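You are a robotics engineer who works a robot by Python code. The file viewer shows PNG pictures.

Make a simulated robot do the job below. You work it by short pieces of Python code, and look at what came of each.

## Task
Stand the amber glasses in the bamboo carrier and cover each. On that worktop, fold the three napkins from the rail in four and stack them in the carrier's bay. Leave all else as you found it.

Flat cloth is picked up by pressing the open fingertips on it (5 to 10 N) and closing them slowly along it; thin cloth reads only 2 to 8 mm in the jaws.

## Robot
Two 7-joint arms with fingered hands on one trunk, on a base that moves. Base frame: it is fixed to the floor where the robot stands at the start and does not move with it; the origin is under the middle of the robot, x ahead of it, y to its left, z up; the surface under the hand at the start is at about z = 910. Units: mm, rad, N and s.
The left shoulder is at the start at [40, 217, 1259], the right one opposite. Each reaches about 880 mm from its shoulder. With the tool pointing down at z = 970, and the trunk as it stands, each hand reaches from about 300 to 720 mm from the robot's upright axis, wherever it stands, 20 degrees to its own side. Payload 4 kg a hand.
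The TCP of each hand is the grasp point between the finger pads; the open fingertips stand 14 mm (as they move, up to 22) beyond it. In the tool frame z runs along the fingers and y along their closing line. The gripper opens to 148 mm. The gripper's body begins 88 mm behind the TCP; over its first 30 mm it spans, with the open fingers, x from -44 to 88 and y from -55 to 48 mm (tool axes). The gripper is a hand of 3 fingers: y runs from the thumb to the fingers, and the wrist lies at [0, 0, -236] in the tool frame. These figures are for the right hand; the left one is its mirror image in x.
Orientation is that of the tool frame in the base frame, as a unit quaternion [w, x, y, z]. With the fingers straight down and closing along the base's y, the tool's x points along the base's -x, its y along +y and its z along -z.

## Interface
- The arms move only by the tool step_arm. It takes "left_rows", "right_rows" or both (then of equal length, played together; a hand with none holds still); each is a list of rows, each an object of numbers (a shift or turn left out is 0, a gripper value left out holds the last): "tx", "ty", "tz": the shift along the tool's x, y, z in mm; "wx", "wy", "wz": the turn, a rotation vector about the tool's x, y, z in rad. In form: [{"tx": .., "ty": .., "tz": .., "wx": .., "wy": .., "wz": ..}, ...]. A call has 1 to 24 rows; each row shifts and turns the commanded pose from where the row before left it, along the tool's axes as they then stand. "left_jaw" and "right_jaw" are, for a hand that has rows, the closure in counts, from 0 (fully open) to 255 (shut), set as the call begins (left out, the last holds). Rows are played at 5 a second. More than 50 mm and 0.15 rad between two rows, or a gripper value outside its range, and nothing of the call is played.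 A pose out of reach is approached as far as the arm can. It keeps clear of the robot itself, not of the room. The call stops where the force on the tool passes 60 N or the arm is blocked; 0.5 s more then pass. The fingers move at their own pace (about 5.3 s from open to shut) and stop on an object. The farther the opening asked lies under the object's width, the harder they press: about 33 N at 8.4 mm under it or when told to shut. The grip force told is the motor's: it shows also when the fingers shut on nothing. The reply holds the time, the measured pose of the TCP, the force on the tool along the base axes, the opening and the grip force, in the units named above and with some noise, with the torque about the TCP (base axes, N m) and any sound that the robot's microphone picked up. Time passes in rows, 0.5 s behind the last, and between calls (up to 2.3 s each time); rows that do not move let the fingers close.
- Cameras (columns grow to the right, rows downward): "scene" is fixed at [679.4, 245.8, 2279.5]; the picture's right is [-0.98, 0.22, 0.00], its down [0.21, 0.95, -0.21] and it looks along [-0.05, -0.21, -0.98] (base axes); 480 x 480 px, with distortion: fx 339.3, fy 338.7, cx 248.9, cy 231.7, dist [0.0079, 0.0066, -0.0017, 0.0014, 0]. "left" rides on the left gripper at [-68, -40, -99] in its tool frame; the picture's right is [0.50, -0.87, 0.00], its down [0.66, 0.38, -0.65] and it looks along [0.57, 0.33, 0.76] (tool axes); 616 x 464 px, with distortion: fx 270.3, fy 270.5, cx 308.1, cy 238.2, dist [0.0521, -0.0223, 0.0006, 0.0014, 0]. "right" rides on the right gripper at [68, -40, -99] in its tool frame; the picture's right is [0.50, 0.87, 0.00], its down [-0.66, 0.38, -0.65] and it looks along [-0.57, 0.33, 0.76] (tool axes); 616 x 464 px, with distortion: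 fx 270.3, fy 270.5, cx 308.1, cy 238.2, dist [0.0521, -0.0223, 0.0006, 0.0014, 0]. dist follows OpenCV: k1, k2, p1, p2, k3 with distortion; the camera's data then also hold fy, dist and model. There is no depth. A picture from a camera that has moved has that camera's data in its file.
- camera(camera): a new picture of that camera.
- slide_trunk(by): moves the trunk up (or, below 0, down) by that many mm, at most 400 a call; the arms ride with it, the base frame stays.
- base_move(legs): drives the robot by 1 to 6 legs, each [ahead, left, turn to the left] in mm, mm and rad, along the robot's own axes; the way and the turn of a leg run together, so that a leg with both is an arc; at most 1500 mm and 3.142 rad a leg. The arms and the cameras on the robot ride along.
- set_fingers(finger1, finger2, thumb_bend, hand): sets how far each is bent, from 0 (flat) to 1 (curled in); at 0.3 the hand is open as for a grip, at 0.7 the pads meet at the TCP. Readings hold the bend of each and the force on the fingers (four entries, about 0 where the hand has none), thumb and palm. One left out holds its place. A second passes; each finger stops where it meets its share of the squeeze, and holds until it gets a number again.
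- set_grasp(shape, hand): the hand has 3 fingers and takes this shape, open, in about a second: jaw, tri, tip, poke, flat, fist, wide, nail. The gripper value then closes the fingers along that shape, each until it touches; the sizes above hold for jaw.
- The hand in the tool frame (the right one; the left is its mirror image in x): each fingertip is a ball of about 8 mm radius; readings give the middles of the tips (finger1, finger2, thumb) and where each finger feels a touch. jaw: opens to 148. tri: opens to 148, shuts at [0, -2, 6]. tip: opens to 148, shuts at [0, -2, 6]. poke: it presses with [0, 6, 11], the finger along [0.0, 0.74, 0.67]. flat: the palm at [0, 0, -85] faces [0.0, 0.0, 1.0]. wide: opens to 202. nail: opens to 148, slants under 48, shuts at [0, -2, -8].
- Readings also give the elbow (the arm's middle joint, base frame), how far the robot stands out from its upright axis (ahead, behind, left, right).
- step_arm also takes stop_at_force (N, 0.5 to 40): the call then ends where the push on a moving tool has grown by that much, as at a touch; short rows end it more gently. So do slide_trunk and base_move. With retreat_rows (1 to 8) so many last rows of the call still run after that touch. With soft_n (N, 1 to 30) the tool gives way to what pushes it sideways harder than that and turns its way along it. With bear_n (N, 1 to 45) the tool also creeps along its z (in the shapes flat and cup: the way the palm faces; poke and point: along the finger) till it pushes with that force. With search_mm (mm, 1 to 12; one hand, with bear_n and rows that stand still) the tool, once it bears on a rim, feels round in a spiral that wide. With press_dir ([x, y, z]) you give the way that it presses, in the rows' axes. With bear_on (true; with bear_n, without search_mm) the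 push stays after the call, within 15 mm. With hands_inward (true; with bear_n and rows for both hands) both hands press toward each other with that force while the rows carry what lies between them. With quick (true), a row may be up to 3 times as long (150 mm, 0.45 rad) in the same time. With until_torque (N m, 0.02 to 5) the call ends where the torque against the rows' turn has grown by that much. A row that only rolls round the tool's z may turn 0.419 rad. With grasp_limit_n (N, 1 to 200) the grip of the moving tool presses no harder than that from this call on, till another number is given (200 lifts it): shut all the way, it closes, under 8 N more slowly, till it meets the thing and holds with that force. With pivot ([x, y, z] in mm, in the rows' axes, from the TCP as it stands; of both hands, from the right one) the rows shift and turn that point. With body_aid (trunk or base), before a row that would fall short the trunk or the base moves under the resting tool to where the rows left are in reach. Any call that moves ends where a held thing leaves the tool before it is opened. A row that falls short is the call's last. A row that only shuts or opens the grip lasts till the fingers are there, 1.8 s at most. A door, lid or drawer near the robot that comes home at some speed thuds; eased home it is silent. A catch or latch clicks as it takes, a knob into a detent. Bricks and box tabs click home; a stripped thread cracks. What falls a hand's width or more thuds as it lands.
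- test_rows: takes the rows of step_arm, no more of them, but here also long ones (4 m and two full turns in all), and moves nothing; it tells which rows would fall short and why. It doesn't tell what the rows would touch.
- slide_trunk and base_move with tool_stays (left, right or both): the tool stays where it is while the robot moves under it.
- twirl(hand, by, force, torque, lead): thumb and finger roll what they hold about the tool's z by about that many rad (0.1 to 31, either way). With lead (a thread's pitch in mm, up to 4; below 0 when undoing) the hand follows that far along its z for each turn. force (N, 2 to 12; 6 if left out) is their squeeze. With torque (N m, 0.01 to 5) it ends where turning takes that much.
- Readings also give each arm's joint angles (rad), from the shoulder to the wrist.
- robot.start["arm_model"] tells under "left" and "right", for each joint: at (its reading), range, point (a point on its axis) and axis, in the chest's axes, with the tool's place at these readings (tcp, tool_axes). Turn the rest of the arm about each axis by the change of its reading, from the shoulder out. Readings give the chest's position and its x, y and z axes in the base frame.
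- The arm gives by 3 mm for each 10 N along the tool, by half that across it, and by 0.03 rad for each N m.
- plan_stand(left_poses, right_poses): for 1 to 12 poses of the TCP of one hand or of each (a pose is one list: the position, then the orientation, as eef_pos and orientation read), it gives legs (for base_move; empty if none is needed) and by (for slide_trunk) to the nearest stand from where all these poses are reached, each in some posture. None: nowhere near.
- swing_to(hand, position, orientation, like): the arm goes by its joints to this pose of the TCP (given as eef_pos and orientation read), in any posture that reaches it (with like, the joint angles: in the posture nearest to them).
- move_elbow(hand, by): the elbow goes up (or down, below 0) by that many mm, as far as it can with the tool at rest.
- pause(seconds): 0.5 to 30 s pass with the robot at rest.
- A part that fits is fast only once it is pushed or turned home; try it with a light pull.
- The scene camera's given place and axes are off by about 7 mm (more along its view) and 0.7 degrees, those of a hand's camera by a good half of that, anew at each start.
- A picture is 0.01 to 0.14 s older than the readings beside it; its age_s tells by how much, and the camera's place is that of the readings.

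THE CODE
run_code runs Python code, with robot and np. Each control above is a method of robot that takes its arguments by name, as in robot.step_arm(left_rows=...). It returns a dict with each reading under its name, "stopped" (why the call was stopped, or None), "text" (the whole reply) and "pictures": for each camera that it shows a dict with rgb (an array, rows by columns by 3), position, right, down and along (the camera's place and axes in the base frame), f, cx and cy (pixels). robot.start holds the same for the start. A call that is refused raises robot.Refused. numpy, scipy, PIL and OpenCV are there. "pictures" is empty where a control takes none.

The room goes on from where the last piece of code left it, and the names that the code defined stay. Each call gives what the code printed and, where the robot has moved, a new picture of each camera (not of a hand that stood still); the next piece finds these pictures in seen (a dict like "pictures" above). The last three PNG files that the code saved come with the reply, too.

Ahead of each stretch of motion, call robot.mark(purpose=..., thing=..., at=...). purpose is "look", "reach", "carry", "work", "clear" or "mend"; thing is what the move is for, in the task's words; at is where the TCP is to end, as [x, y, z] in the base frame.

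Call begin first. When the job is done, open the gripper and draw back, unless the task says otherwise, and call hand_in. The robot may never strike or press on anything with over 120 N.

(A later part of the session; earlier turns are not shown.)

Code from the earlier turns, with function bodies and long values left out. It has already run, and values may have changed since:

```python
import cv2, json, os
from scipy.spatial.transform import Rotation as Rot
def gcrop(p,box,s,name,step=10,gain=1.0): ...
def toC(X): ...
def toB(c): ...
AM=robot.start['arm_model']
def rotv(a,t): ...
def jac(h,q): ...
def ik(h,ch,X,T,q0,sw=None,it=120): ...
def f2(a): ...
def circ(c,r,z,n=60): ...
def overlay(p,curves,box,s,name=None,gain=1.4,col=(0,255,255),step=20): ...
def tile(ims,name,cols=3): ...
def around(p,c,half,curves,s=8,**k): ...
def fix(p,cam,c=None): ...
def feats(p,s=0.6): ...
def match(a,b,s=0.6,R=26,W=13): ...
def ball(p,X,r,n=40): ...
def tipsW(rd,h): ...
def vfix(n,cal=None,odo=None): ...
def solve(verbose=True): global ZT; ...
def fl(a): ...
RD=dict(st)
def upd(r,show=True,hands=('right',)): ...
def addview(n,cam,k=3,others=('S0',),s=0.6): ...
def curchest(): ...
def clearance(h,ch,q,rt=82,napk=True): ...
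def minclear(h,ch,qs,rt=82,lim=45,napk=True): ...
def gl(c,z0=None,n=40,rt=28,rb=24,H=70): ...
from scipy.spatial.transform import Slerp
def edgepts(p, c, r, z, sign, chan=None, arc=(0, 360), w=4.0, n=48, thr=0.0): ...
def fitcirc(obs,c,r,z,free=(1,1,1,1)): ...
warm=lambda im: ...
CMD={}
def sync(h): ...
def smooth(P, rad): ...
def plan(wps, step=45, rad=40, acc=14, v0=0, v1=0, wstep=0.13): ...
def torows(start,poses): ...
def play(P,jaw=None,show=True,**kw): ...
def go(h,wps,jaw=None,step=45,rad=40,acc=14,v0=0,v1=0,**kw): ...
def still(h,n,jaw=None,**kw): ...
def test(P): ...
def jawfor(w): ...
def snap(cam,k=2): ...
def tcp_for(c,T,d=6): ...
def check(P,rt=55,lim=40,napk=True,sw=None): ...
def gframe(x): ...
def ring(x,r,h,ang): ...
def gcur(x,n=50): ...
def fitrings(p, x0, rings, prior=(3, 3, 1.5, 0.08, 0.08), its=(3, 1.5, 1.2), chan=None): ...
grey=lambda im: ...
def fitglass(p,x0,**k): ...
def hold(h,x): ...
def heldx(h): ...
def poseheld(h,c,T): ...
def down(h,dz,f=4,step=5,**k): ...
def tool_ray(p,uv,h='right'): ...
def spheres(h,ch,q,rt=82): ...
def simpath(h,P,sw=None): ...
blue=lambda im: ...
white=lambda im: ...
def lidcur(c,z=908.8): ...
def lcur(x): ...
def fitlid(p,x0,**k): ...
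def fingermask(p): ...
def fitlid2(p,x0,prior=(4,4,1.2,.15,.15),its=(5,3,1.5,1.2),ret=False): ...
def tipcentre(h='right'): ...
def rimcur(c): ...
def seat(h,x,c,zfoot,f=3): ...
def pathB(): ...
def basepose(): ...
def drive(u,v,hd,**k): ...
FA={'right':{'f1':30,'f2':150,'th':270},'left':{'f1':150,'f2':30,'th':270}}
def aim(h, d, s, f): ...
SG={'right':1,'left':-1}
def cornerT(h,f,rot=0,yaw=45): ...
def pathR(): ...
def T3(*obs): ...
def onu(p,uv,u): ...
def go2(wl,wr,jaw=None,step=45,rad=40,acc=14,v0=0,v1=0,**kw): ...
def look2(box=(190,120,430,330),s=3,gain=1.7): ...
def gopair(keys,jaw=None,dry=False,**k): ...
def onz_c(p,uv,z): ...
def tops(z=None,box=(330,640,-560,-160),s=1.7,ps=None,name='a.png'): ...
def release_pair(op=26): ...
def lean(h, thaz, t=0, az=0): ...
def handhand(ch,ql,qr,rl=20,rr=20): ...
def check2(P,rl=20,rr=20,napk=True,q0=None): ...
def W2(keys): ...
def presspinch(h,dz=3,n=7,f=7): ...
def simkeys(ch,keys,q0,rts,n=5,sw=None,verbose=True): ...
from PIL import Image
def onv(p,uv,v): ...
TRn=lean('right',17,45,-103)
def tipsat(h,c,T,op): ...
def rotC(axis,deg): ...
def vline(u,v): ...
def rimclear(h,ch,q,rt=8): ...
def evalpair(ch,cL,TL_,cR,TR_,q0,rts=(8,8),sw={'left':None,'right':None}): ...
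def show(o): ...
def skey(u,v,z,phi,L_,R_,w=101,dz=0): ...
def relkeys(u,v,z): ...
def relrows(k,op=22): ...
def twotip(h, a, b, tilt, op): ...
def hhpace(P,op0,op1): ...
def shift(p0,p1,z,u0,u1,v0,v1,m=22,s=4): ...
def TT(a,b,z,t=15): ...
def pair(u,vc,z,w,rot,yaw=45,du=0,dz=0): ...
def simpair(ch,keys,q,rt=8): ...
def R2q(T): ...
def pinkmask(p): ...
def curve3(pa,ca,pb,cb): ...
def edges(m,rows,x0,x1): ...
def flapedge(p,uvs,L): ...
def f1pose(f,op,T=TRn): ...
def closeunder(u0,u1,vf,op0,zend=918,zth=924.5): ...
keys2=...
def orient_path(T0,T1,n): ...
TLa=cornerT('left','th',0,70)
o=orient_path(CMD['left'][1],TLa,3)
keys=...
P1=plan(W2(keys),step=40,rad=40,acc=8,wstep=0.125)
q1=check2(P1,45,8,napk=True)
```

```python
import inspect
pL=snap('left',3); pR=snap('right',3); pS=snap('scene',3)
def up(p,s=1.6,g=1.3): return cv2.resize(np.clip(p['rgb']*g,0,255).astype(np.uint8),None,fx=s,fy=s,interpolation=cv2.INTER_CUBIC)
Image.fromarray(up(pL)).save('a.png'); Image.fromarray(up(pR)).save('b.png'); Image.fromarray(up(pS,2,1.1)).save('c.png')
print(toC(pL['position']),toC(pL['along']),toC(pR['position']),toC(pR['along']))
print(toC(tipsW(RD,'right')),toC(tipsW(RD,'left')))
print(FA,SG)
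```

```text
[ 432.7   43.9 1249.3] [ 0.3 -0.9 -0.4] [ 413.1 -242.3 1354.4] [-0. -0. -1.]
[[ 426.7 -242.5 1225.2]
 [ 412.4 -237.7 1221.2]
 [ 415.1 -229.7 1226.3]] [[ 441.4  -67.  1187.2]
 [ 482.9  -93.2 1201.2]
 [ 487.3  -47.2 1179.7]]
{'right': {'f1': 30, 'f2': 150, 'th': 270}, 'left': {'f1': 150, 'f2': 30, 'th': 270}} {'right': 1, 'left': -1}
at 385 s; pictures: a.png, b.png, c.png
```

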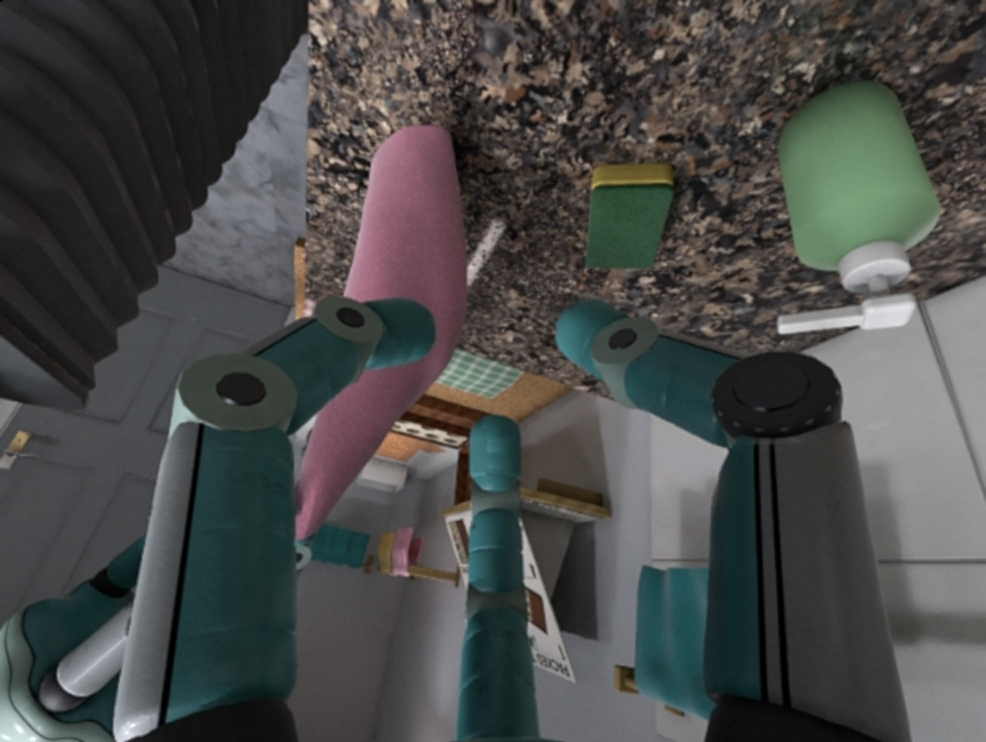

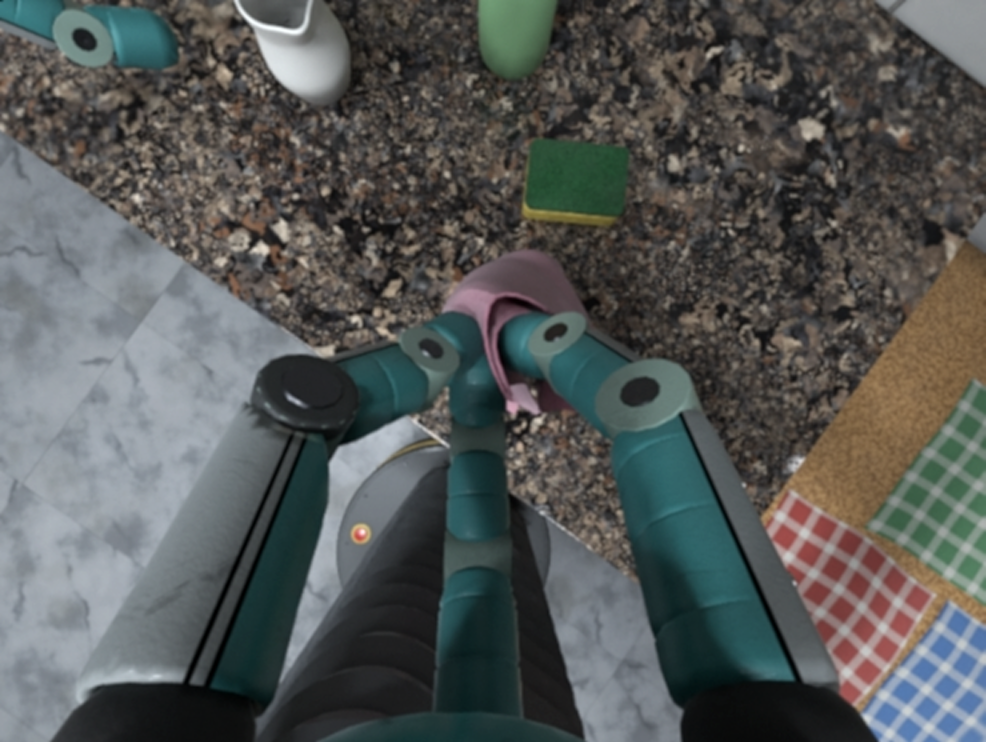

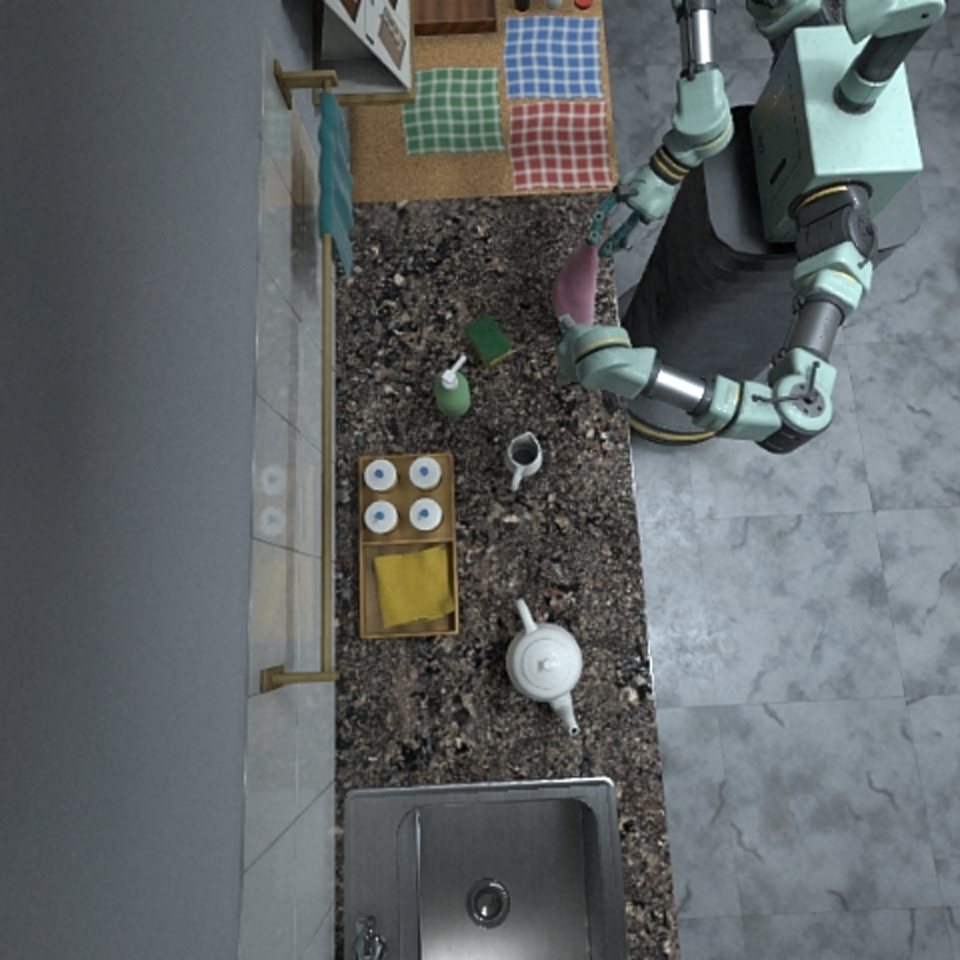

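```python
print(np.round(AM['right']['range'],2)); print(np.round(AM['left']['range'],2)); print(RD['trunk travel left (down, up)'], RD["right joints allow a turn about the tool's z of"], RD["left joints allow a turn about the tool's z of"])
ch=curchest(); qR0=np.array(RD['right_joint angles']); qL0=np.array(RD['left_joint angles'])
for (c,tilt,waz) in [((415,-240,1225),40,-145),((480,-380,1240),40,-145),((480,-380,1240),30,-120),((480,-380,1240),25,-145),((520,-420,1240),40,-170),((480,-380,1240),45,-100)]:
    for sgn in(-1,1):
        q=qR0.copy(); last=None
        for k in range(1,25):
            s=min(1,k/8); th=96+sgn*10*k
            T=lean('right',th,40+(tilt-40)*s,-145+(waz+145)*s); cc=np.array((415,-240,1225))*(1-s)+np.array(c)*s
            q,e,p_,sw=ik('right',ch,toB(tcp_for(cc,T)),T,q,None,80)
            if e>2: break
            last=(th,f2(q),round(sw))
        print(c,tilt,waz,sgn,last)
```

```text
[[-1.1  3. ]
 [-0.4  2.6]
 [-2.6  2.6]
 [ 0.   2.5]
 [-2.9  2.9]
 [-2.9  2.9]
 [-3.   3. ]]
[[-1.1  3. ]
 [-0.4  2.6]
 [-2.6  2.6]
 [ 0.   2.5]
 [-2.9  2.9]
 [-2.9  2.9]
 [-3.   3. ]]
[-430.0, 76.0] [3.491, -3.142] [3.665, -2.269]
(415, -240, 1225) 40 -145 -1 (-104, '[1.71 -0.09 -1.19 1.90 -2.74 2.12 2.98]', 81)
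(415, -240, 1225) 40 -145 1 (276, '[2.58 -0.13 -2.04 1.90 -1.67 0.71 -2.90]', 153)
(480, -380, 1240) 40 -145 -1 (-124, '[1.58 0.26 -0.98 2.02 -2.72 2.20 2.98]', 66)
(480, -380, 1240) 40 -145 1 (256, '[2.52 0.25 -2.17 2.02 -1.67 0.69 -2.87]', 139)
(480, -380, 1240) 30 -120 -1 (-104, '[2.14 0.39 -1.73 1.77 -1.54 1.22 2.85]', 108)
(480, -380, 1240) 30 -120 1 (226, '[2.20 0.38 -1.82 1.77 -1.45 1.13 -2.92]', 113)
(480, -380, 1240) 25 -145 -1 (-104, '[2.21 0.28 -1.76 1.76 -1.69 1.38 2.89]', 115)
(480, -380, 1240) 25 -145 1 (226, '[2.33 0.24 -1.93 1.76 -1.50 1.20 -2.86]', 125)
(520, -420, 1240) 40 -170 -1 (-124, '[1.80 0.30 -1.28 1.94 -2.68 2.14 2.98]', 85)
(520, -420, 1240) 40 -170 1 (256, '[2.59 0.11 -2.30 1.94 -1.69 0.83 -2.98]', 150)
(480, -380, 1240) 45 -100 -1 (-144, '[2.35 0.42 -2.22 1.78 -0.52 0.63 2.98]', 128)
(480, -380, 1240) 45 -100 1 (216, '[1.97 0.55 -1.65 1.78 -1.32 0.99 -2.86]', 98)
at 385 s; pictures: none, as the robot has not moved
```

```python
sync('left');sync('right')
TLp=cornerT('left','th',0,70)
def mk(cR,th,tilt,waz,cL,TL):
    c0=np.array((415,-240,1225.)); keys=[]
    TL0=CMD['left'][1]; cL0=toC(CMD['left'][0])+6*toC(TL0[:,2]); sl=Slerp([0,1],Rot.from_matrix([TL0,TL]))
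    for s in(0.25,0.5,0.75,1):
        keys.append((cL0*(1-s)+np.array(cL)*s,sl(s).as_matrix(),c0*(1-s)+np.array(cR)*s,lean('right',96+(th-96)*s,40+(tilt-40)*s,-145+(waz+145)*s)))
    return plan(W2(keys),step=32,acc=8,wstep=0.115)
for a in [((530,-460,1275),232,44,-160),((530,-460,1260),240,45,-160)]:
    P=mk(*a,(480,-285,1165),TLp); print(len(P['left'])); Qe=check2(P,45,8); print(test(P)[:600])
```

```text
25
left ik 0.2 [1.07 1.17 -1.24 2.00 -0.25 0.48 -0.23] max|q7| 0.88 min q6 0.48 {}
right ik 0.2 [2.61 0.33 -2.30 1.98 -1.71 0.75 -2.62] max|q7| 2.62 min q6 0.75 {}
hands (124, 'fing', 'fing', 5)
every row is in reach
left fingertips at the last pose, as now bent (base frame): [[409.0, -367.0, 1140.0], [409.0, -367.0, 1191.0], [452.0, -359.0, 1165.0]]
right fingertips at the last pose, as now bent (base frame): [[443.0, -534.0, 1274.0], [445.0, -549.0, 1278.0], [438.0, -550.0, 1270.0]]
27
left ik 0.1 [1.07 1.17 -1.24 2.00 -0.25 0.48 -0.23] max|q7| 0.88 min q6 0.48 {}
right ik 0.2 [2.64 0.28 -2.40 2.03 -1.78 0.62 -2.60] max|q7| 2.6 min q6 0.62 {}
hands (124, 'fing', 'fing', 5)
every row is in reach
left fingertips at the last pose, as now bent (base frame): [[409.0, -367.0, 1140.0], [409.0, -367.0, 1191.0], [453.0, -359.0, 1165.0]]
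right fingertips at the last pose, as now bent (base frame): [[442.0, -535.0, 1258.0], [445.0, -548.0, 1263.0], [439.0, -551.0, 1255.0]]
at 385 s; pictures: scene
```

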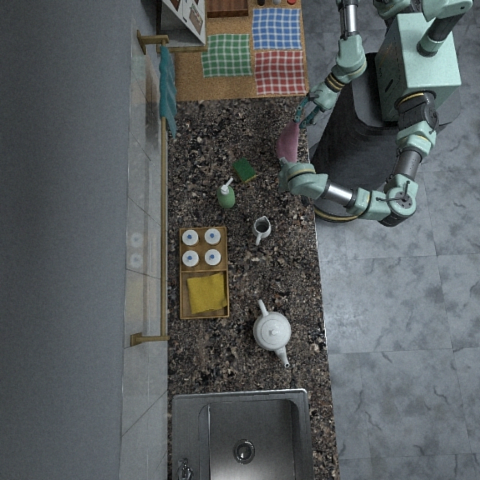

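```python
P=mk((530,-460,1275),232,44,-160,(480,-285,1165),TLp)
robot.mark(purpose='mend',thing='pink napkin',at=[float(x) for x in P['left'][-1][0]])
r=play(P,jaw={'left':jawfor(72)})
pL=snap('left',3); pR=snap('right',3); pS=snap('scene',3)
Image.fromarray(up(pL)).save('a.png'); Image.fromarray(up(pR)).save('b.png'); gcrop(pS,(200,30,360,190),5,'c.png',gain=1.3)
print(toC(pL['position']),toC(pL['along']),toC(pR['position']),toC(pR['along']))
```

```text
L C [ 472.7 -168.1 1181.7] F [ 2.  -0.4  2. ] w 71.8 g 0.0 [0.1, 0.0, 0.1, 0.1, 0.0, 0.0] q [1.86 1.32 -1.72 1.91 -1.12 1.04 0.83] el [ 149.  139. 1290.]
R C [ 465.7 -348.2 1253.3] F [ 0.5 -0.1 -0.4] w 0.0 g 15.3 [0.1, 0.1, 0.0, 0.1, 0.1, 0.1] q [2.50 0.15 -2.04 2.01 -1.83 0.90 -1.11] el [ 256. -670. 1545.]
  t 387.8 stopped: None []
  rows 12 off [-0.5 -0.7  0.6] 0.003
  rows 12 off [-0.7 -1.3 -0. ] 0.007
L C [ 478.3 -280.6 1165.3] F [4.1 1.4 3.7] w 71.8 g 0.0 [0.0, 0.1, 0.0, 0.0, 0.1, 0.0] q [1.05 1.18 -1.23 2.01 -0.24 0.48 -0.25] el [ 180.  120. 1188.]
R C [ 524.6 -463.2 1279.7] F [ 0.2  0.4 -0.9] w 0.0 g 15.1 [0.0, 0.1, 0.0, 0.0, 0.1, 0.1] q [2.58 0.35 -2.25 2.00 -1.76 0.82 -2.62] el [ 229. -744. 1549.]
  t 391.1 stopped: None []
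  rows 13 off [ 0.3 -1.3  0.3] 0.005
  rows 13 off [-1.4 -1.8  0.4] 0.008
[ 483.9 -174.4 1091.9] [-0.  -0.8  0.6] [ 402.  -465.2 1302. ] [ 1.   0.  -0.1]
at 392 s; pictures: scene, right, left, a.png, b.png, c.png
```

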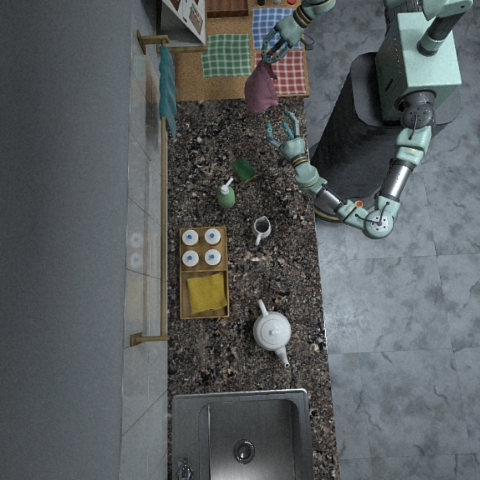

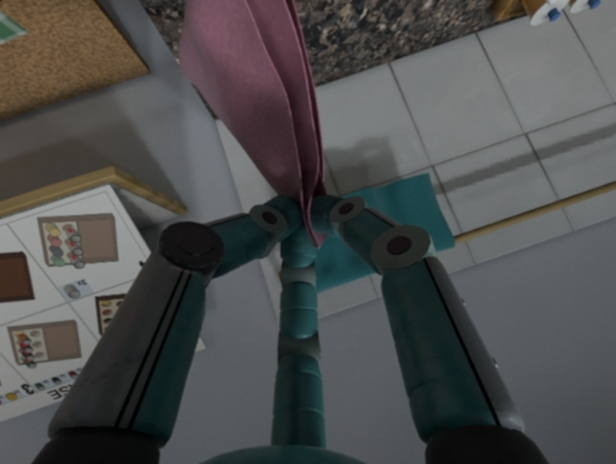

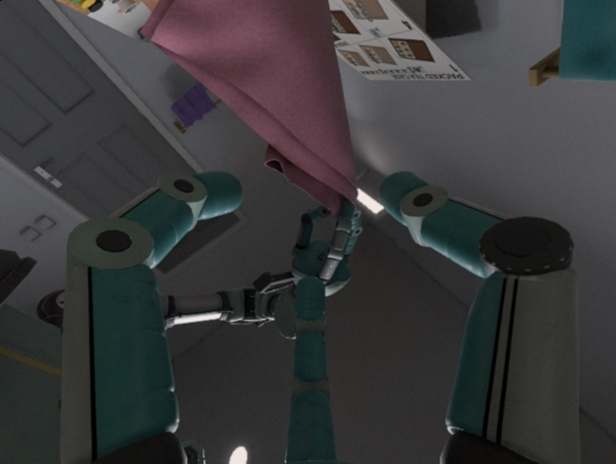

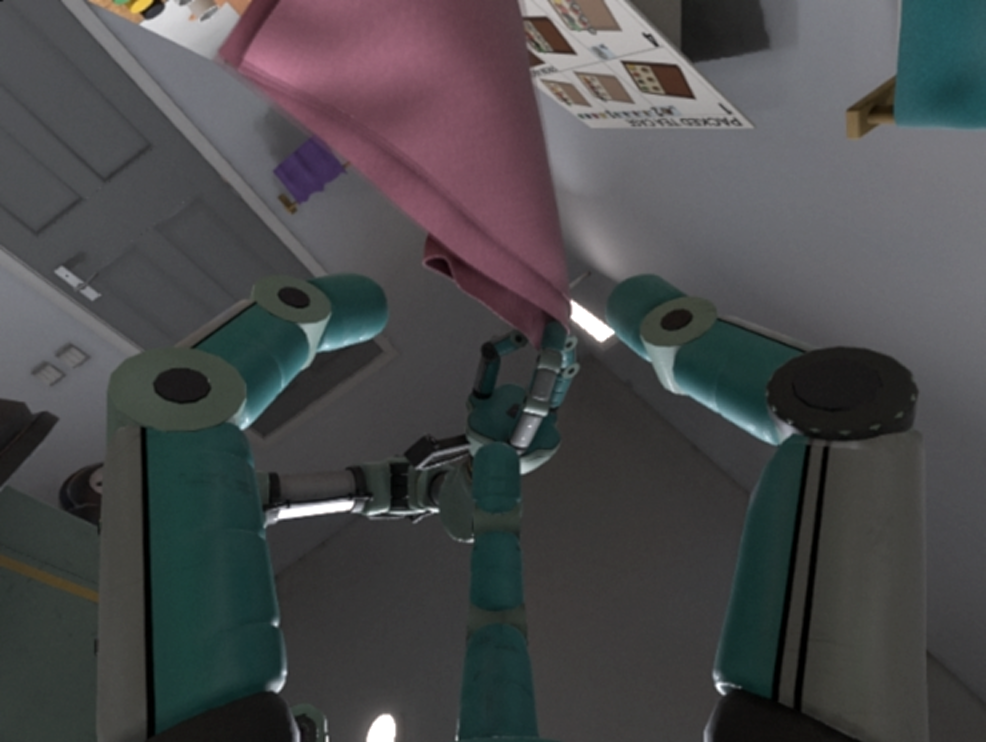

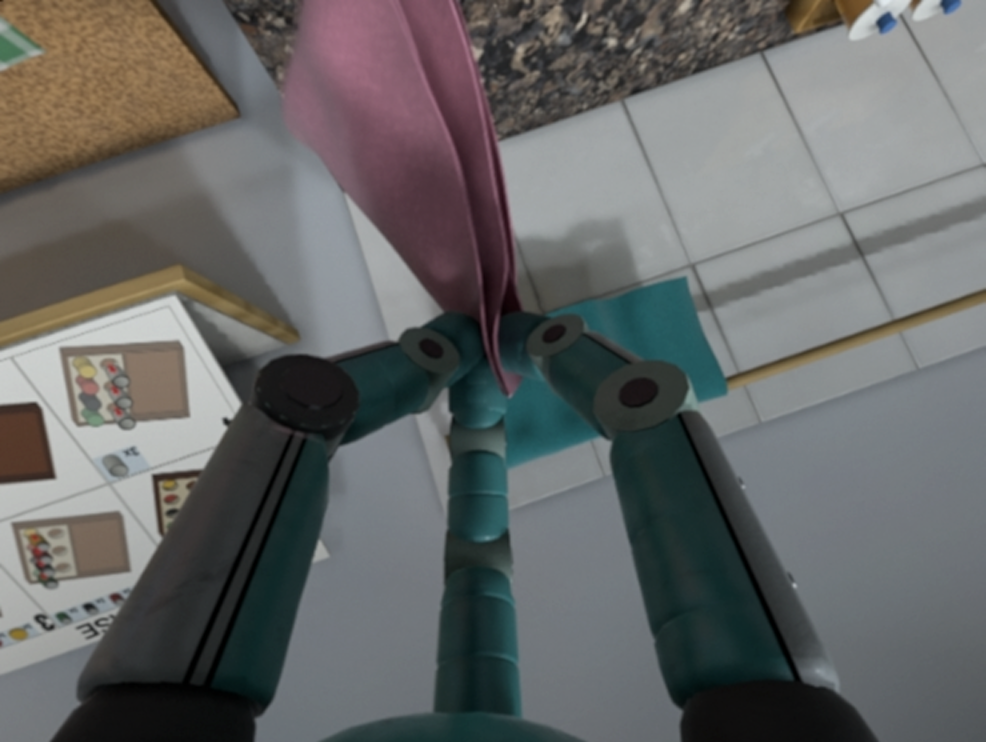

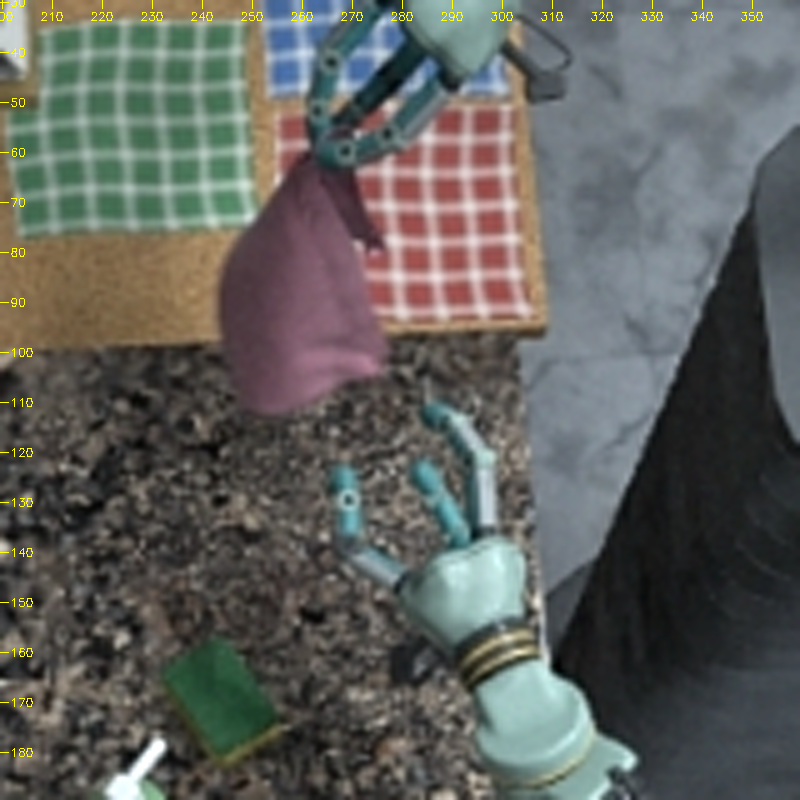

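```python
pL=snap('left',6); pR=snap('right',6); pS=snap('scene',6)
gcrop(pL,(240,120,380,240),7,'a.png',gain=2.0); gcrop(pR,(170,0,350,250),4,'b.png',gain=1.6); gcrop(pS,(235,45,295,120),12,'c.png',gain=1.6,step=5)
print(toC(tipsW(RD,'right')))
T3((pL,(272,161)),(pS,(275,79)))
```

```text
[[ 528.2 -451.8 1275.9]
 [ 532.6 -464.5 1277.6]
 [ 526.2 -467.  1270.5]]
[ 487.7 -448.3 1176.5] [0.5 0.5]
at 395 s; pictures: a.png, b.png, c.png
```

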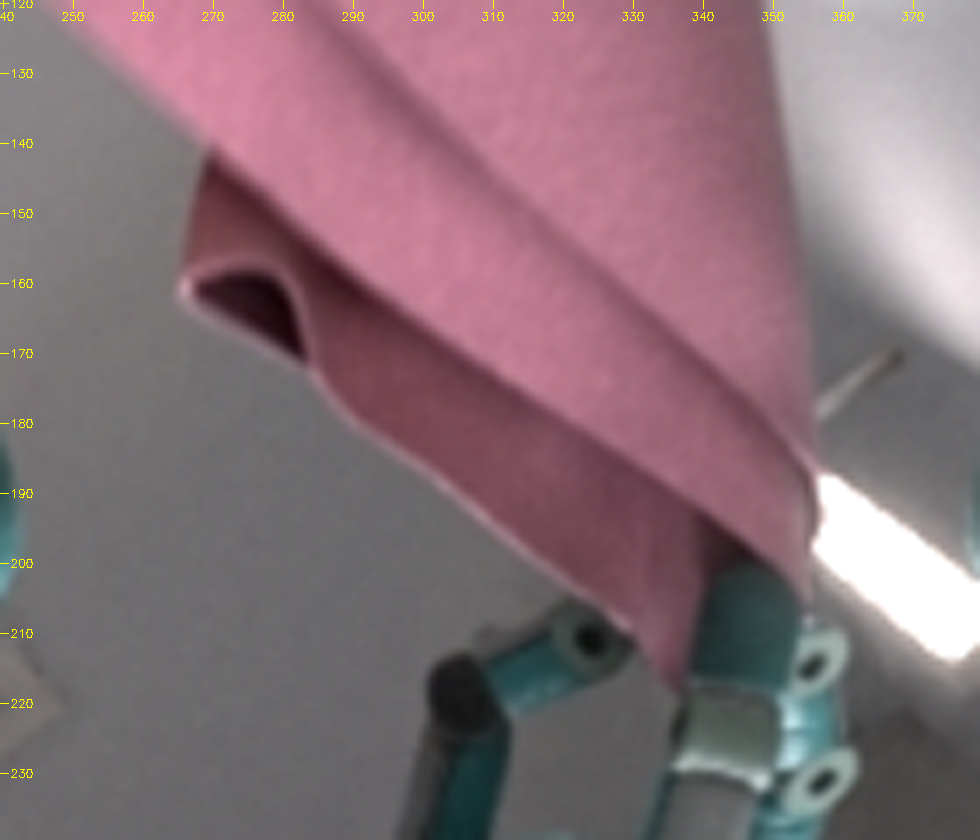

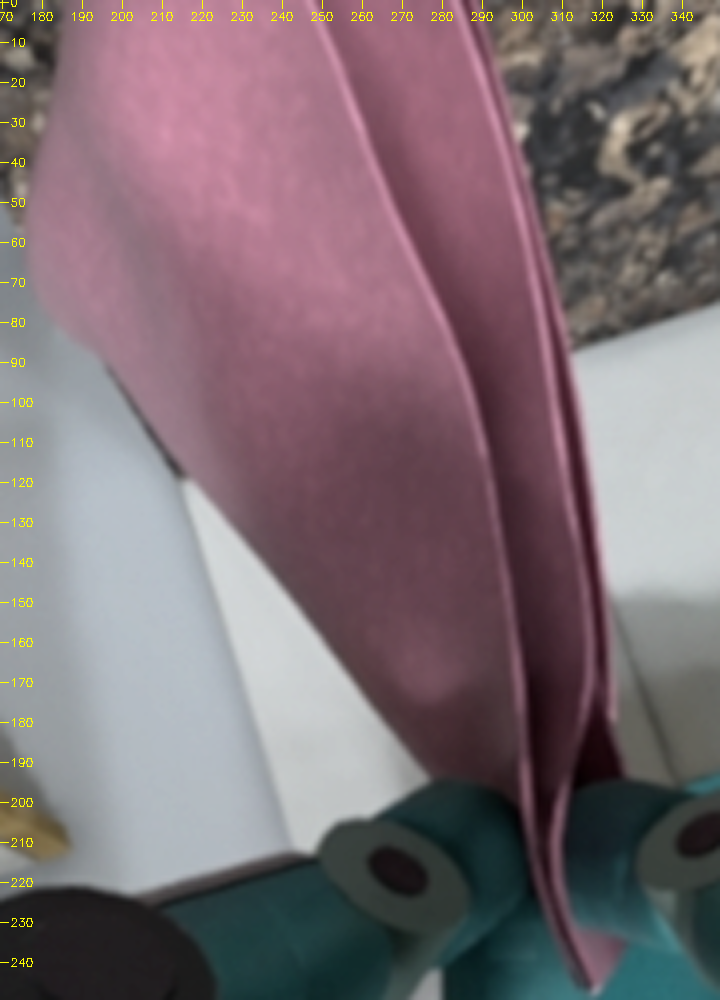

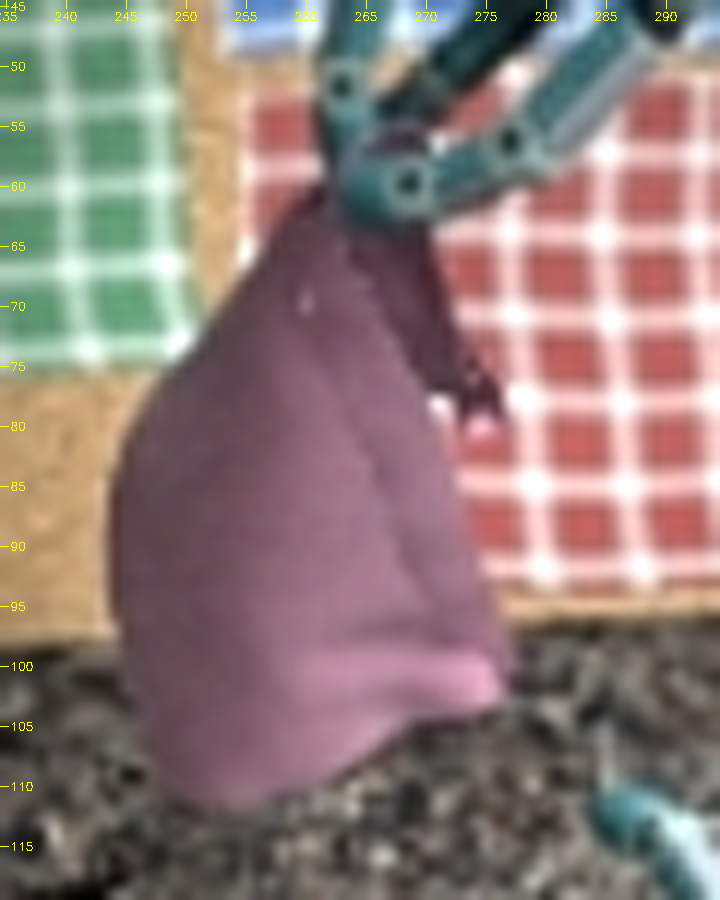

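```python
endL=[(337,218),(330,211),(320,204),(305,191),(290,180),(284,172),(281,162),(275,157.5),(268,159),(265.5,161)]
outL=[(337,218),(330,211),(320,204),(305,191),(290,178),(283,171),(275,166.5),(265.5,161)]
outR=[(318,245),(305,225),(300,200),(297,150),(288,100),(281,80),(272,60),(260,30),(249,0)]
inR=[(318,245),(309,225),(308,205),(317,170),(313,135),(306,90),(300,50),(293,25),(284,0)]
hemR=[(326,195),(323,180),(321,140),(314,95),(305,55),(297,25),(288,0)]
hemL=[(352,203),(337,193),(320,182),(290,161),(270,141),(244,120),(200,80),(142,35)]
print('outer'); curve3(pR,outR,pL,outL); print('inner'); curve3(pR,inR,pL,endL); print('hem'); curve3(pR,hemR,pL,hemL)
hemS=[(263,64),(267,71),(271,78),(273,86),(276,96),(277,101)]
print('hemS'); curve3(pL,hemL,pS,hemS)
T3((pL,(142,35)),(pS,(277,101.5))); T3((pL,(265.5,161)),(pS,(276.5,79.5))); T3((pL,(275,157.5)),(pS,(273.5,80)))
```

```text
outer
(318, 245) [337. 218.] [ 514.  -458.5 1289.8] 2.9
(305, 225) [333. 214.] [ 512.5 -461.  1280.2] 0.0
(300, 200) [329. 210.] [ 510.3 -459.6 1270. ] 0.0
(297, 150) [319. 203.] [ 504.6 -454.4 1251.7] 0.0
(288, 100) [309. 195.] [ 500.2 -451.6 1233.1] 0.0
(281, 80) [305. 191.] [ 498.3 -451.8 1225.6] 0.1
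(272, 60) [299. 186.] [ 496.4 -452.7 1218.1] 0.1
(260, 30) [292. 180.] [ 493.5 -453.6 1207.3] 0.1
(249, 0) [285. 173.] [ 491.3 -454.  1196.3] 0.0
inner
(318, 245) [337. 218.] [ 514.  -458.5 1289.8] 2.9
(309, 225) [334. 215.] [ 512.7 -459.4 1280.8] 0.1
(308, 205) [331. 212.] [ 511.2 -457.1 1272.9] 0.0
(317, 170) [327. 209.] [ 508.4 -449.  1260.8] 0.1
(313, 135) [320. 204.] [ 504.3 -446.3 1248. ] 0.0
(306, 90) [311. 196.] [ 500.3 -443.5 1231.4] 0.0
(300, 50) [302. 189.] [ 496.7 -441.2 1217.5] 0.1
(293, 25) [296. 184.] [ 493.9 -441.  1209.1] 0.1
(284, 0) [290. 180.] [ 491.2 -441.6 1200.8] 0.1
hem
(326, 195) [348. 200.] [ 533.9 -445.2 1265. ] 0.1
(323, 180) [344. 197.] [ 531.2 -444.4 1258. ] 0.2
(321, 140) [334. 191.] [ 524.5 -439.8 1241. ] 0.3
(314, 95) [322. 183.] [ 517.1 -437.2 1223. ] 0.1
(305, 55) [310. 175.] [ 511.2 -436.2 1207.6] 0.3
(297, 25) [302. 169.] [ 506.8 -436.  1196.7] 0.2
(288, 0) [294. 164.] [ 503.3 -436.8 1187.8] 0.1
hemS
(352, 203) [263.  65.] [ 535.4 -438.4 1267.4] 0.0
(337, 193) [266.  69.] [ 526.4 -439.4 1245.5] 0.1
(320, 182) [268.  73.] [ 516.6 -439.7 1222.3] 0.0
(290, 161) [272.  81.] [ 501.7 -437.1 1183.5] 0.0
(270, 141) [273.  84.] [ 496.3 -440.1 1157.9] 0.0
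(244, 120) [275.  91.] [ 487.3 -430.9 1129.3] 0.0
(200, 80) [276.  98.] [ 477.1 -427.8 1089.5] 0.0
(142, 35) [277. 101.] [ 462.3 -440.5 1049. ] 8.2
[ 466.6 -438.3 1049.1] [4.1 4.1]
[ 482.1 -448.6 1172.8] [0.2 0.2]
[ 492.7 -445.8 1174.6] [1. 1.]
at 395 s; pictures: none, as the robot has not moved
```

```python
def edgeT(az,pitch,roll=0):
    a=np.radians(az);p=np.radians(pitch); d=np.array([np.cos(a)*np.cos(p),np.sin(a)*np.cos(p),-np.sin(p)]); s=np.array([-np.sin(a),np.cos(a),0])
    return aim('left',d,rotv(d,np.radians(roll))@s,'th'),d
ch=curchest(); q0={h:np.array(RD[h+'_joint angles']) for h in('left','right')}
def cur(h): T=CMD[h][1]; return toC(CMD[h][0])+6*toC(T[:,2]),T
k0=cur('left')+cur('right')
for cR,Rp in [((610,-400,1260),(215,20,-160)),((600,-430,1255),(215,22,-170)),((640,-380,1255),(218,24,-165))]:
    B=np.array(cR)+[-65,25,-85]
    for az,pitch in [(-30,25),(-15,25),(-45,20)]:
        T,d=edgeT(az,pitch); print(cR,Rp,az,pitch)
        simkeys(ch,[k0,(B-d*85,T,cR,lean('right',*Rp)),(B,T,cR,lean('right',*Rp))],q0,[(40,8),(30,8),(30,8)])
```

```text
(610, -400, 1260) (215, 20, -160) -30 25
 L [1.06 1.17 -1.24 2.00 -0.25 0.49 -0.25] 0  R [2.57 0.35 -2.25 1.98 -1.76 0.81 -2.63] 0 (156, 'fing', 'fing')
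 L [2.30 0.73 -2.24 2.49 0.72 -1.09 0.60] 20  R [2.15 0.05 -1.92 1.04 -1.57 1.58 -2.98] 65 (59, 'fing', 'cam')
 L [2.11 0.59 -2.20 2.29 0.61 -1.03 0.60] 0  R [2.15 0.05 -1.92 1.04 -1.57 1.58 -2.98] 65 (46, 'fing', 'fing')
(610, -400, 1260) (215, 20, -160) -15 25
 L [1.06 1.17 -1.24 2.00 -0.25 0.49 -0.25] 0  R [2.57 0.35 -2.25 1.98 -1.76 0.81 -2.63] 0 (156, 'fing', 'fing')
 L [2.06 0.54 -1.87 2.49 1.23 -1.83 0.95] 57  R [2.15 0.05 -1.92 1.04 -1.57 1.58 -2.98] 65 (48, 'fing', 'cam')
 L [1.90 0.51 -1.89 2.31 1.00 -1.63 0.73] 13  R [2.15 0.05 -1.92 1.04 -1.57 1.58 -2.98] 65 (40, 'fing', 'fing')
(610, -400, 1260) (215, 20, -160) -45 20
 L [1.06 1.17 -1.24 2.00 -0.25 0.49 -0.25] 0  R [2.57 0.35 -2.25 1.98 -1.76 0.81 -2.63] 0 (156, 'fing', 'fing')
 L [2.32 0.91 -2.43 2.40 0.14 -0.52 0.47] 0  R [2.15 0.05 -1.92 1.04 -1.57 1.58 -2.98] 65 (85, 'fing', 'cam')
 L [2.09 0.71 -2.28 2.20 0.10 -0.59 0.55] 0  R [2.15 0.05 -1.92 1.04 -1.57 1.58 -2.98] 65 (58, 'fing', 'fing')
(600, -430, 1255) (215, 22, -170) -30 25
 L [1.06 1.17 -1.24 2.00 -0.25 0.49 -0.25] 0  R [2.57 0.35 -2.25 1.98 -1.76 0.81 -2.63] 0 (156, 'fing', 'fing')
 L [2.20 0.65 -2.10 2.49 0.81 -1.26 0.66] 31  R [2.22 0.13 -2.00 1.23 -1.57 1.49 -2.98] 42 (39, 'fing', 'cam')
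 L [2.04 0.52 -2.10 2.30 0.69 -1.17 0.61] 7  R [2.22 0.13 -1.99 1.23 -1.57 1.49 -2.98] 42 (46, 'fing', 'fing')
(600, -430, 1255) (215, 22, -170) -15 25
 L [1.06 1.17 -1.24 2.00 -0.25 0.49 -0.25] 0  R [2.57 0.35 -2.25 1.98 -1.76 0.81 -2.63] 0 (156, 'fing', 'fing')
 L [2.00 0.42 -1.80 2.49 1.33 -2.00 1.07] 61  R [2.22 0.13 -2.00 1.23 -1.57 1.49 -2.98] 42 (42, 'fing', 'cam')
 L [1.82 0.43 -1.81 2.30 1.06 -1.78 0.78] 8  R [2.22 0.13 -1.99 1.23 -1.57 1.49 -2.98] 42 (40, 'fing', 'fing')
(600, -430, 1255) (215, 22, -170) -45 20
 L [1.06 1.17 -1.24 2.00 -0.25 0.49 -0.25] 0  R [2.57 0.35 -2.25 1.98 -1.76 0.81 -2.63] 0 (156, 'fing', 'fing')
 L [2.21 0.86 -2.30 2.45 0.26 -0.68 0.45] 0  R [2.22 0.13 -2.00 1.23 -1.57 1.49 -2.98] 42 (73, 'fing', 'cam')
 L [2.03 0.65 -2.20 2.23 0.22 -0.72 0.52] 0  R [2.22 0.13 -1.99 1.23 -1.57 1.49 -2.98] 42 (59, 'fing', 'fing')
(640, -380, 1255) (218, 24, -165) -30 25
 L [1.06 1.17 -1.24 2.00 -0.25 0.49 -0.25] 0  R [2.57 0.35 -2.25 1.98 -1.76 0.81 -2.63] 0 (156, 'fing', 'fing')
 L [2.33 0.76 -2.34 2.43 0.60 -0.92 0.54] 0  R [2.13 -0.03 -1.96 0.92 -1.57 1.51 -2.98] 77 (65, 'fing', 'cam')
 L [2.13 0.61 -2.28 2.19 0.51 -0.87 0.56] 0  R [2.13 -0.03 -1.96 0.92 -1.57 1.51 -2.98] 77 (42, 'fing', 'fing')
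(640, -380, 1255) (218, 24, -165) -15 25
 L [1.06 1.17 -1.24 2.00 -0.25 0.49 -0.25] 0  R [2.57 0.35 -2.25 1.98 -1.76 0.81 -2.63] 0 (156, 'fing', 'fing')
 L [2.07 0.62 -1.95 2.49 1.08 -1.64 0.80] 19  R [2.13 -0.03 -1.96 0.92 -1.57 1.51 -2.98] 77 (49, 'fing', 'cam')
 L [1.92 0.56 -1.97 2.23 0.89 -1.45 0.64] 0  R [2.13 -0.03 -1.96 0.92 -1.57 1.51 -2.98] 77 (35, 'fing', 'fing')
(640, -380, 1255) (218, 24, -165) -45 20
 L [1.06 1.17 -1.24 2.00 -0.25 0.49 -0.25] 0  R [2.57 0.35 -2.25 1.98 -1.76 0.81 -2.63] 0 (156, 'fing', 'fing')
 L [2.31 0.92 -2.47 2.28 -0.01 -0.38 0.51] 0  R [2.13 -0.03 -1.96 0.92 -1.57 1.51 -2.98] 77 (75, 'fing', 'cam')
 L [2.08 0.73 -2.31 2.09 -0.03 -0.45 0.59] 0  R [2.13 -0.03 -1.96 0.92 -1.57 1.51 -2.98] 77 (54, 'fing', 'fing')
at 395 s; pictures: none, as the robot has not moved
```

```python
for cR,Rp in [((560,-440,1240),(192,24,-170)),((570,-460,1240),(200,26,-175))]:
    B=np.array(cR)+[-45,45,-85]
    for az,pitch in [(-60,15),(-45,20),(-50,0),(-30,10)]:
        T,d=edgeT(az,pitch); print(cR,Rp,az,pitch)
        ks=[k0,(B-d*85,T,cR,lean('right',*Rp)),(B,T,cR,lean('right',*Rp)),skey(540,-400,1260,100,(5,60,140),(150,35,-160),95,-40),skey(540,-380,1290,90,(0,45,160),(110,45,-156),92,0)]
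        simkeys(ch,ks,q0,[(40,8),(30,8),(30,8),(8,8),(8,8)])
```

```text
(560, -440, 1240) (192, 24, -170) -60 15
 L [1.06 1.17 -1.24 2.00 -0.25 0.49 -0.25] 0  R [2.57 0.35 -2.25 1.98 -1.76 0.81 -2.63] 0 (156, 'fing', 'fing')
 L [1.98 1.08 -2.17 2.27 -0.36 -0.10 0.43] 0  R [2.40 0.15 -2.22 1.52 -1.34 1.17 -2.58] 0 (90, 'fing', 'cam')
 L [1.83 0.83 -2.08 2.14 -0.32 -0.27 0.50] 0  R [2.40 0.15 -2.22 1.52 -1.34 1.17 -2.58] 0 (63, 'fing', 'fing')
 L [2.55 0.54 -2.55 2.20 0.38 -0.35 -0.21] 4  R [2.53 0.26 -2.25 1.73 -1.38 0.92 -1.62] 0 (47, 'fing', 'fing')
 L [2.74 0.33 -2.53 1.99 1.92 -0.52 -1.59] 5  R [2.62 0.23 -2.33 1.89 -1.56 0.63 -0.52] 0 (11, 'fing', 'fing')
(560, -440, 1240) (192, 24, -170) -45 20
 L [1.06 1.17 -1.24 2.00 -0.25 0.49 -0.25] 0  R [2.57 0.35 -2.25 1.98 -1.76 0.81 -2.63] 0 (156, 'fing', 'fing')
 L [2.16 0.93 -2.28 2.49 0.27 -0.74 0.40] 13  R [2.40 0.15 -2.22 1.52 -1.34 1.17 -2.58] 0 (67, 'fing', 'cam')
 L [1.97 0.71 -2.18 2.31 0.21 -0.78 0.49] 0  R [2.40 0.15 -2.22 1.52 -1.34 1.17 -2.58] 0 (54, 'fing', 'fing')
 L [2.55 0.54 -2.55 2.20 0.39 -0.36 -0.22] 2  R [2.53 0.26 -2.25 1.73 -1.38 0.92 -1.62] 0 (49, 'fing', 'fing')
 L [2.74 0.33 -2.53 1.99 1.92 -0.52 -1.59] 4  R [2.62 0.23 -2.33 1.89 -1.56 0.63 -0.52] 0 (11, 'fing', 'fing')
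(560, -440, 1240) (192, 24, -170) -50 0
 L [1.06 1.17 -1.24 2.00 -0.25 0.49 -0.25] 0  R [2.57 0.35 -2.25 1.98 -1.76 0.81 -2.63] 0 (156, 'fing', 'fing')
 L [0.85 1.09 -1.14 2.40 -0.05 -0.42 -0.13] 0  R [2.40 0.15 -2.22 1.52 -1.34 1.17 -2.58] 0 (121, 'fing', 'cam')
 L [1.01 0.85 -1.25 2.23 0.06 -0.53 -0.18] 0  R [2.40 0.15 -2.22 1.52 -1.34 1.17 -2.58] 0 (65, 'fing', 'fing')
 L [2.25 0.77 -2.09 2.20 1.11 -0.66 -0.95] 0  R [2.53 0.26 -2.25 1.73 -1.38 0.92 -1.62] 0 (50, 'fing', 'fing')
 L [2.60 0.47 -2.29 1.99 1.84 -0.81 -1.45] 0  R [2.62 0.23 -2.33 1.89 -1.56 0.63 -0.52] 0 (11, 'fing', 'fing')
(560, -440, 1240) (192, 24, -170) -30 10
 L [1.06 1.17 -1.24 2.00 -0.25 0.49 -0.25] 0  R [2.57 0.35 -2.25 1.98 -1.76 0.81 -2.63] 0 (156, 'fing', 'fing')
 L [1.27 0.85 -1.48 2.49 0.49 -1.65 0.33] 114  R [2.40 0.15 -2.22 1.52 -1.34 1.17 -2.58] 0 (107, 'fing', 'cam')
 L [1.29 0.68 -1.51 2.42 0.41 -1.46 0.26] 83  R [2.40 0.15 -2.22 1.52 -1.34 1.17 -2.58] 0 (57, 'fing', 'fing')
 L [2.12 0.81 -1.91 2.20 1.21 -0.78 -1.04] 0  R [2.53 0.26 -2.25 1.73 -1.38 0.92 -1.62] 0 (50, 'fing', 'fing')
 L [2.45 0.56 -2.06 1.99 1.82 -1.06 -1.37] 0  R [2.62 0.23 -2.33 1.89 -1.56 0.63 -0.52] 0 (11, 'fing', 'fing')
(570, -460, 1240) (200, 26, -175) -60 15
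 L [1.06 1.17 -1.24 2.00 -0.25 0.49 -0.25] 0  R [2.57 0.35 -2.25 1.98 -1.76 0.81 -2.63] 0 (156, 'fing', 'fing')
 L [1.95 1.01 -2.14 2.24 -0.29 -0.16 0.41] 0  R [2.41 0.16 -2.25 1.55 -1.39 1.15 -2.70] 0 (85, 'fing', 'cam')
 L [1.81 0.77 -2.05 2.10 -0.25 -0.29 0.47] 0  R [2.41 0.16 -2.25 1.55 -1.39 1.15 -2.70] 0 (63, 'fing', 'cam')
 L [2.55 0.54 -2.55 2.20 0.38 -0.35 -0.20] 5  R [2.53 0.26 -2.25 1.73 -1.38 0.91 -1.62] 0 (47, 'fing', 'fing')
 L [2.74 0.33 -2.53 1.99 1.92 -0.52 -1.59] 5  R [2.63 0.23 -2.33 1.89 -1.56 0.63 -0.52] 0 (11, 'fing', 'fing')
(570, -460, 1240) (200, 26, -175) -45 20
 L [1.06 1.17 -1.24 2.00 -0.25 0.49 -0.25] 0  R [2.57 0.35 -2.25 1.98 -1.76 0.81 -2.63] 0 (156, 'fing', 'fing')
 L [2.11 0.86 -2.22 2.49 0.30 -0.79 0.42] 0  R [2.41 0.16 -2.25 1.55 -1.39 1.15 -2.70] 0 (63, 'fing', 'cam')
 L [1.94 0.65 -2.14 2.26 0.25 -0.80 0.49] 0  R [2.41 0.16 -2.25 1.55 -1.39 1.15 -2.70] 0 (52, 'fing', 'cam')
 L [2.55 0.54 -2.55 2.20 0.39 -0.36 -0.22] 2  R [2.53 0.26 -2.25 1.73 -1.38 0.91 -1.62] 0 (49, 'fing', 'fing')
 L [2.74 0.33 -2.53 1.99 1.92 -0.52 -1.59] 4  R [2.63 0.23 -2.33 1.89 -1.56 0.63 -0.52] 0 (11, 'fing', 'fing')
(570, -460, 1240) (200, 26, -175) -50 0
 L [1.06 1.17 -1.24 2.00 -0.25 0.49 -0.25] 0  R [2.57 0.35 -2.25 1.98 -1.76 0.81 -2.63] 0 (156, 'fing', 'fing')
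 L [0.93 1.03 -1.21 2.38 -0.04 -0.49 -0.10] 0  R [2.41 0.16 -2.25 1.55 -1.39 1.15 -2.70] 0 (114, 'fing', 'cam')
 L [1.06 0.79 -1.29 2.19 0.04 -0.56 -0.13] 0  R [2.41 0.16 -2.25 1.55 -1.39 1.15 -2.70] 0 (66, 'fing', 'fing')
 L [2.29 0.75 -2.14 2.20 1.07 -0.62 -0.91] 0  R [2.53 0.26 -2.25 1.73 -1.38 0.91 -1.62] 0 (50, 'fing', 'fing')
 L [2.66 0.43 -2.38 1.99 1.86 -0.71 -1.49] 0  R [2.63 0.23 -2.33 1.89 -1.56 0.63 -0.52] 0 (11, 'fing', 'fing')
(570, -460, 1240) (200, 26, -175) -30 10
 L [1.06 1.17 -1.24 2.00 -0.25 0.49 -0.25] 0  R [2.57 0.35 -2.25 1.98 -1.76 0.81 -2.63] 0 (156, 'fing', 'fing')
 L [1.28 0.75 -1.49 2.49 0.52 -1.70 0.35] 86  R [2.41 0.16 -2.25 1.55 -1.39 1.15 -2.70] 0 (88, 'fing', 'cam')
 L [1.31 0.62 -1.52 2.37 0.42 -1.47 0.27] 56  R [2.41 0.16 -2.25 1.55 -1.39 1.15 -2.70] 0 (59, 'fing', 'fing')
 L [2.14 0.80 -1.94 2.20 1.20 -0.76 -1.02] 0  R [2.53 0.26 -2.25 1.73 -1.38 0.91 -1.62] 0 (50, 'fing', 'fing')
 L [2.47 0.55 -2.10 1.99 1.82 -1.02 -1.38] 0  R [2.63 0.23 -2.33 1.89 -1.56 0.63 -0.52] 0 (11, 'fing', 'fing')
at 395 s; pictures: none, as the robot has not moved
```

```python
T=lean('right',190,23,-172); c=(555,-455,1243)
P=plan({'right':[(toB(tcp_for(c,T)),T)]},step=20,acc=6,wstep=0.09); print(len(P['right'])); check2(P,45,8)
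robot.mark(purpose='mend',thing='pink napkin',at=[float(x) for x in P['right'][-1][0]])
r=play(P)
pL=snap('left',5); pR=snap('right',5); pS=snap('scene',5)
gcrop(pL,(160,0,420,290),3.4,'a.png',gain=1.7,step=20); gcrop(pR,(150,0,450,260),3.4,'b.png',gain=1.6,step=20); gcrop(pS,(225,45,295,125),12,'c.png',gain=1.6,step=5)
print(toC(pL['position']),toC(pL['along']),toC(pR['position']),toC(pR['along']))
```

```text
12
left ik 0.0 [1.06 1.17 -1.24 2.00 -0.25 0.49 -0.25] max|q7| 0.25 min q6 0.49 {}
right ik 0.2 [2.42 0.17 -2.23 1.54 -1.34 1.20 -2.57] max|q7| 2.63 min q6 0.81 {}
hands (135, 'fing', 'cam', 10)
R C [ 551.1 -456.7 1248.9] F [-0.5  0.1 -0.5] w 0.0 g 15.1 [0.0, 0.0, 0.0, 0.1, 0.0, 0.0] q [2.43 0.18 -2.22 1.56 -1.36 1.21 -2.56] el [ 281. -682. 1524.]
  t 398.2 stopped: None []
  rows 12 off [-1.5 -1.4  0.4] 0.005
[ 483.8 -174.3 1091.9] [-0.  -0.8  0.6] [ 468.5 -398.6 1322.4] [ 0.7 -0.5 -0.6]
at 398 s; pictures: scene, right, a.png, b.png, c.png
```

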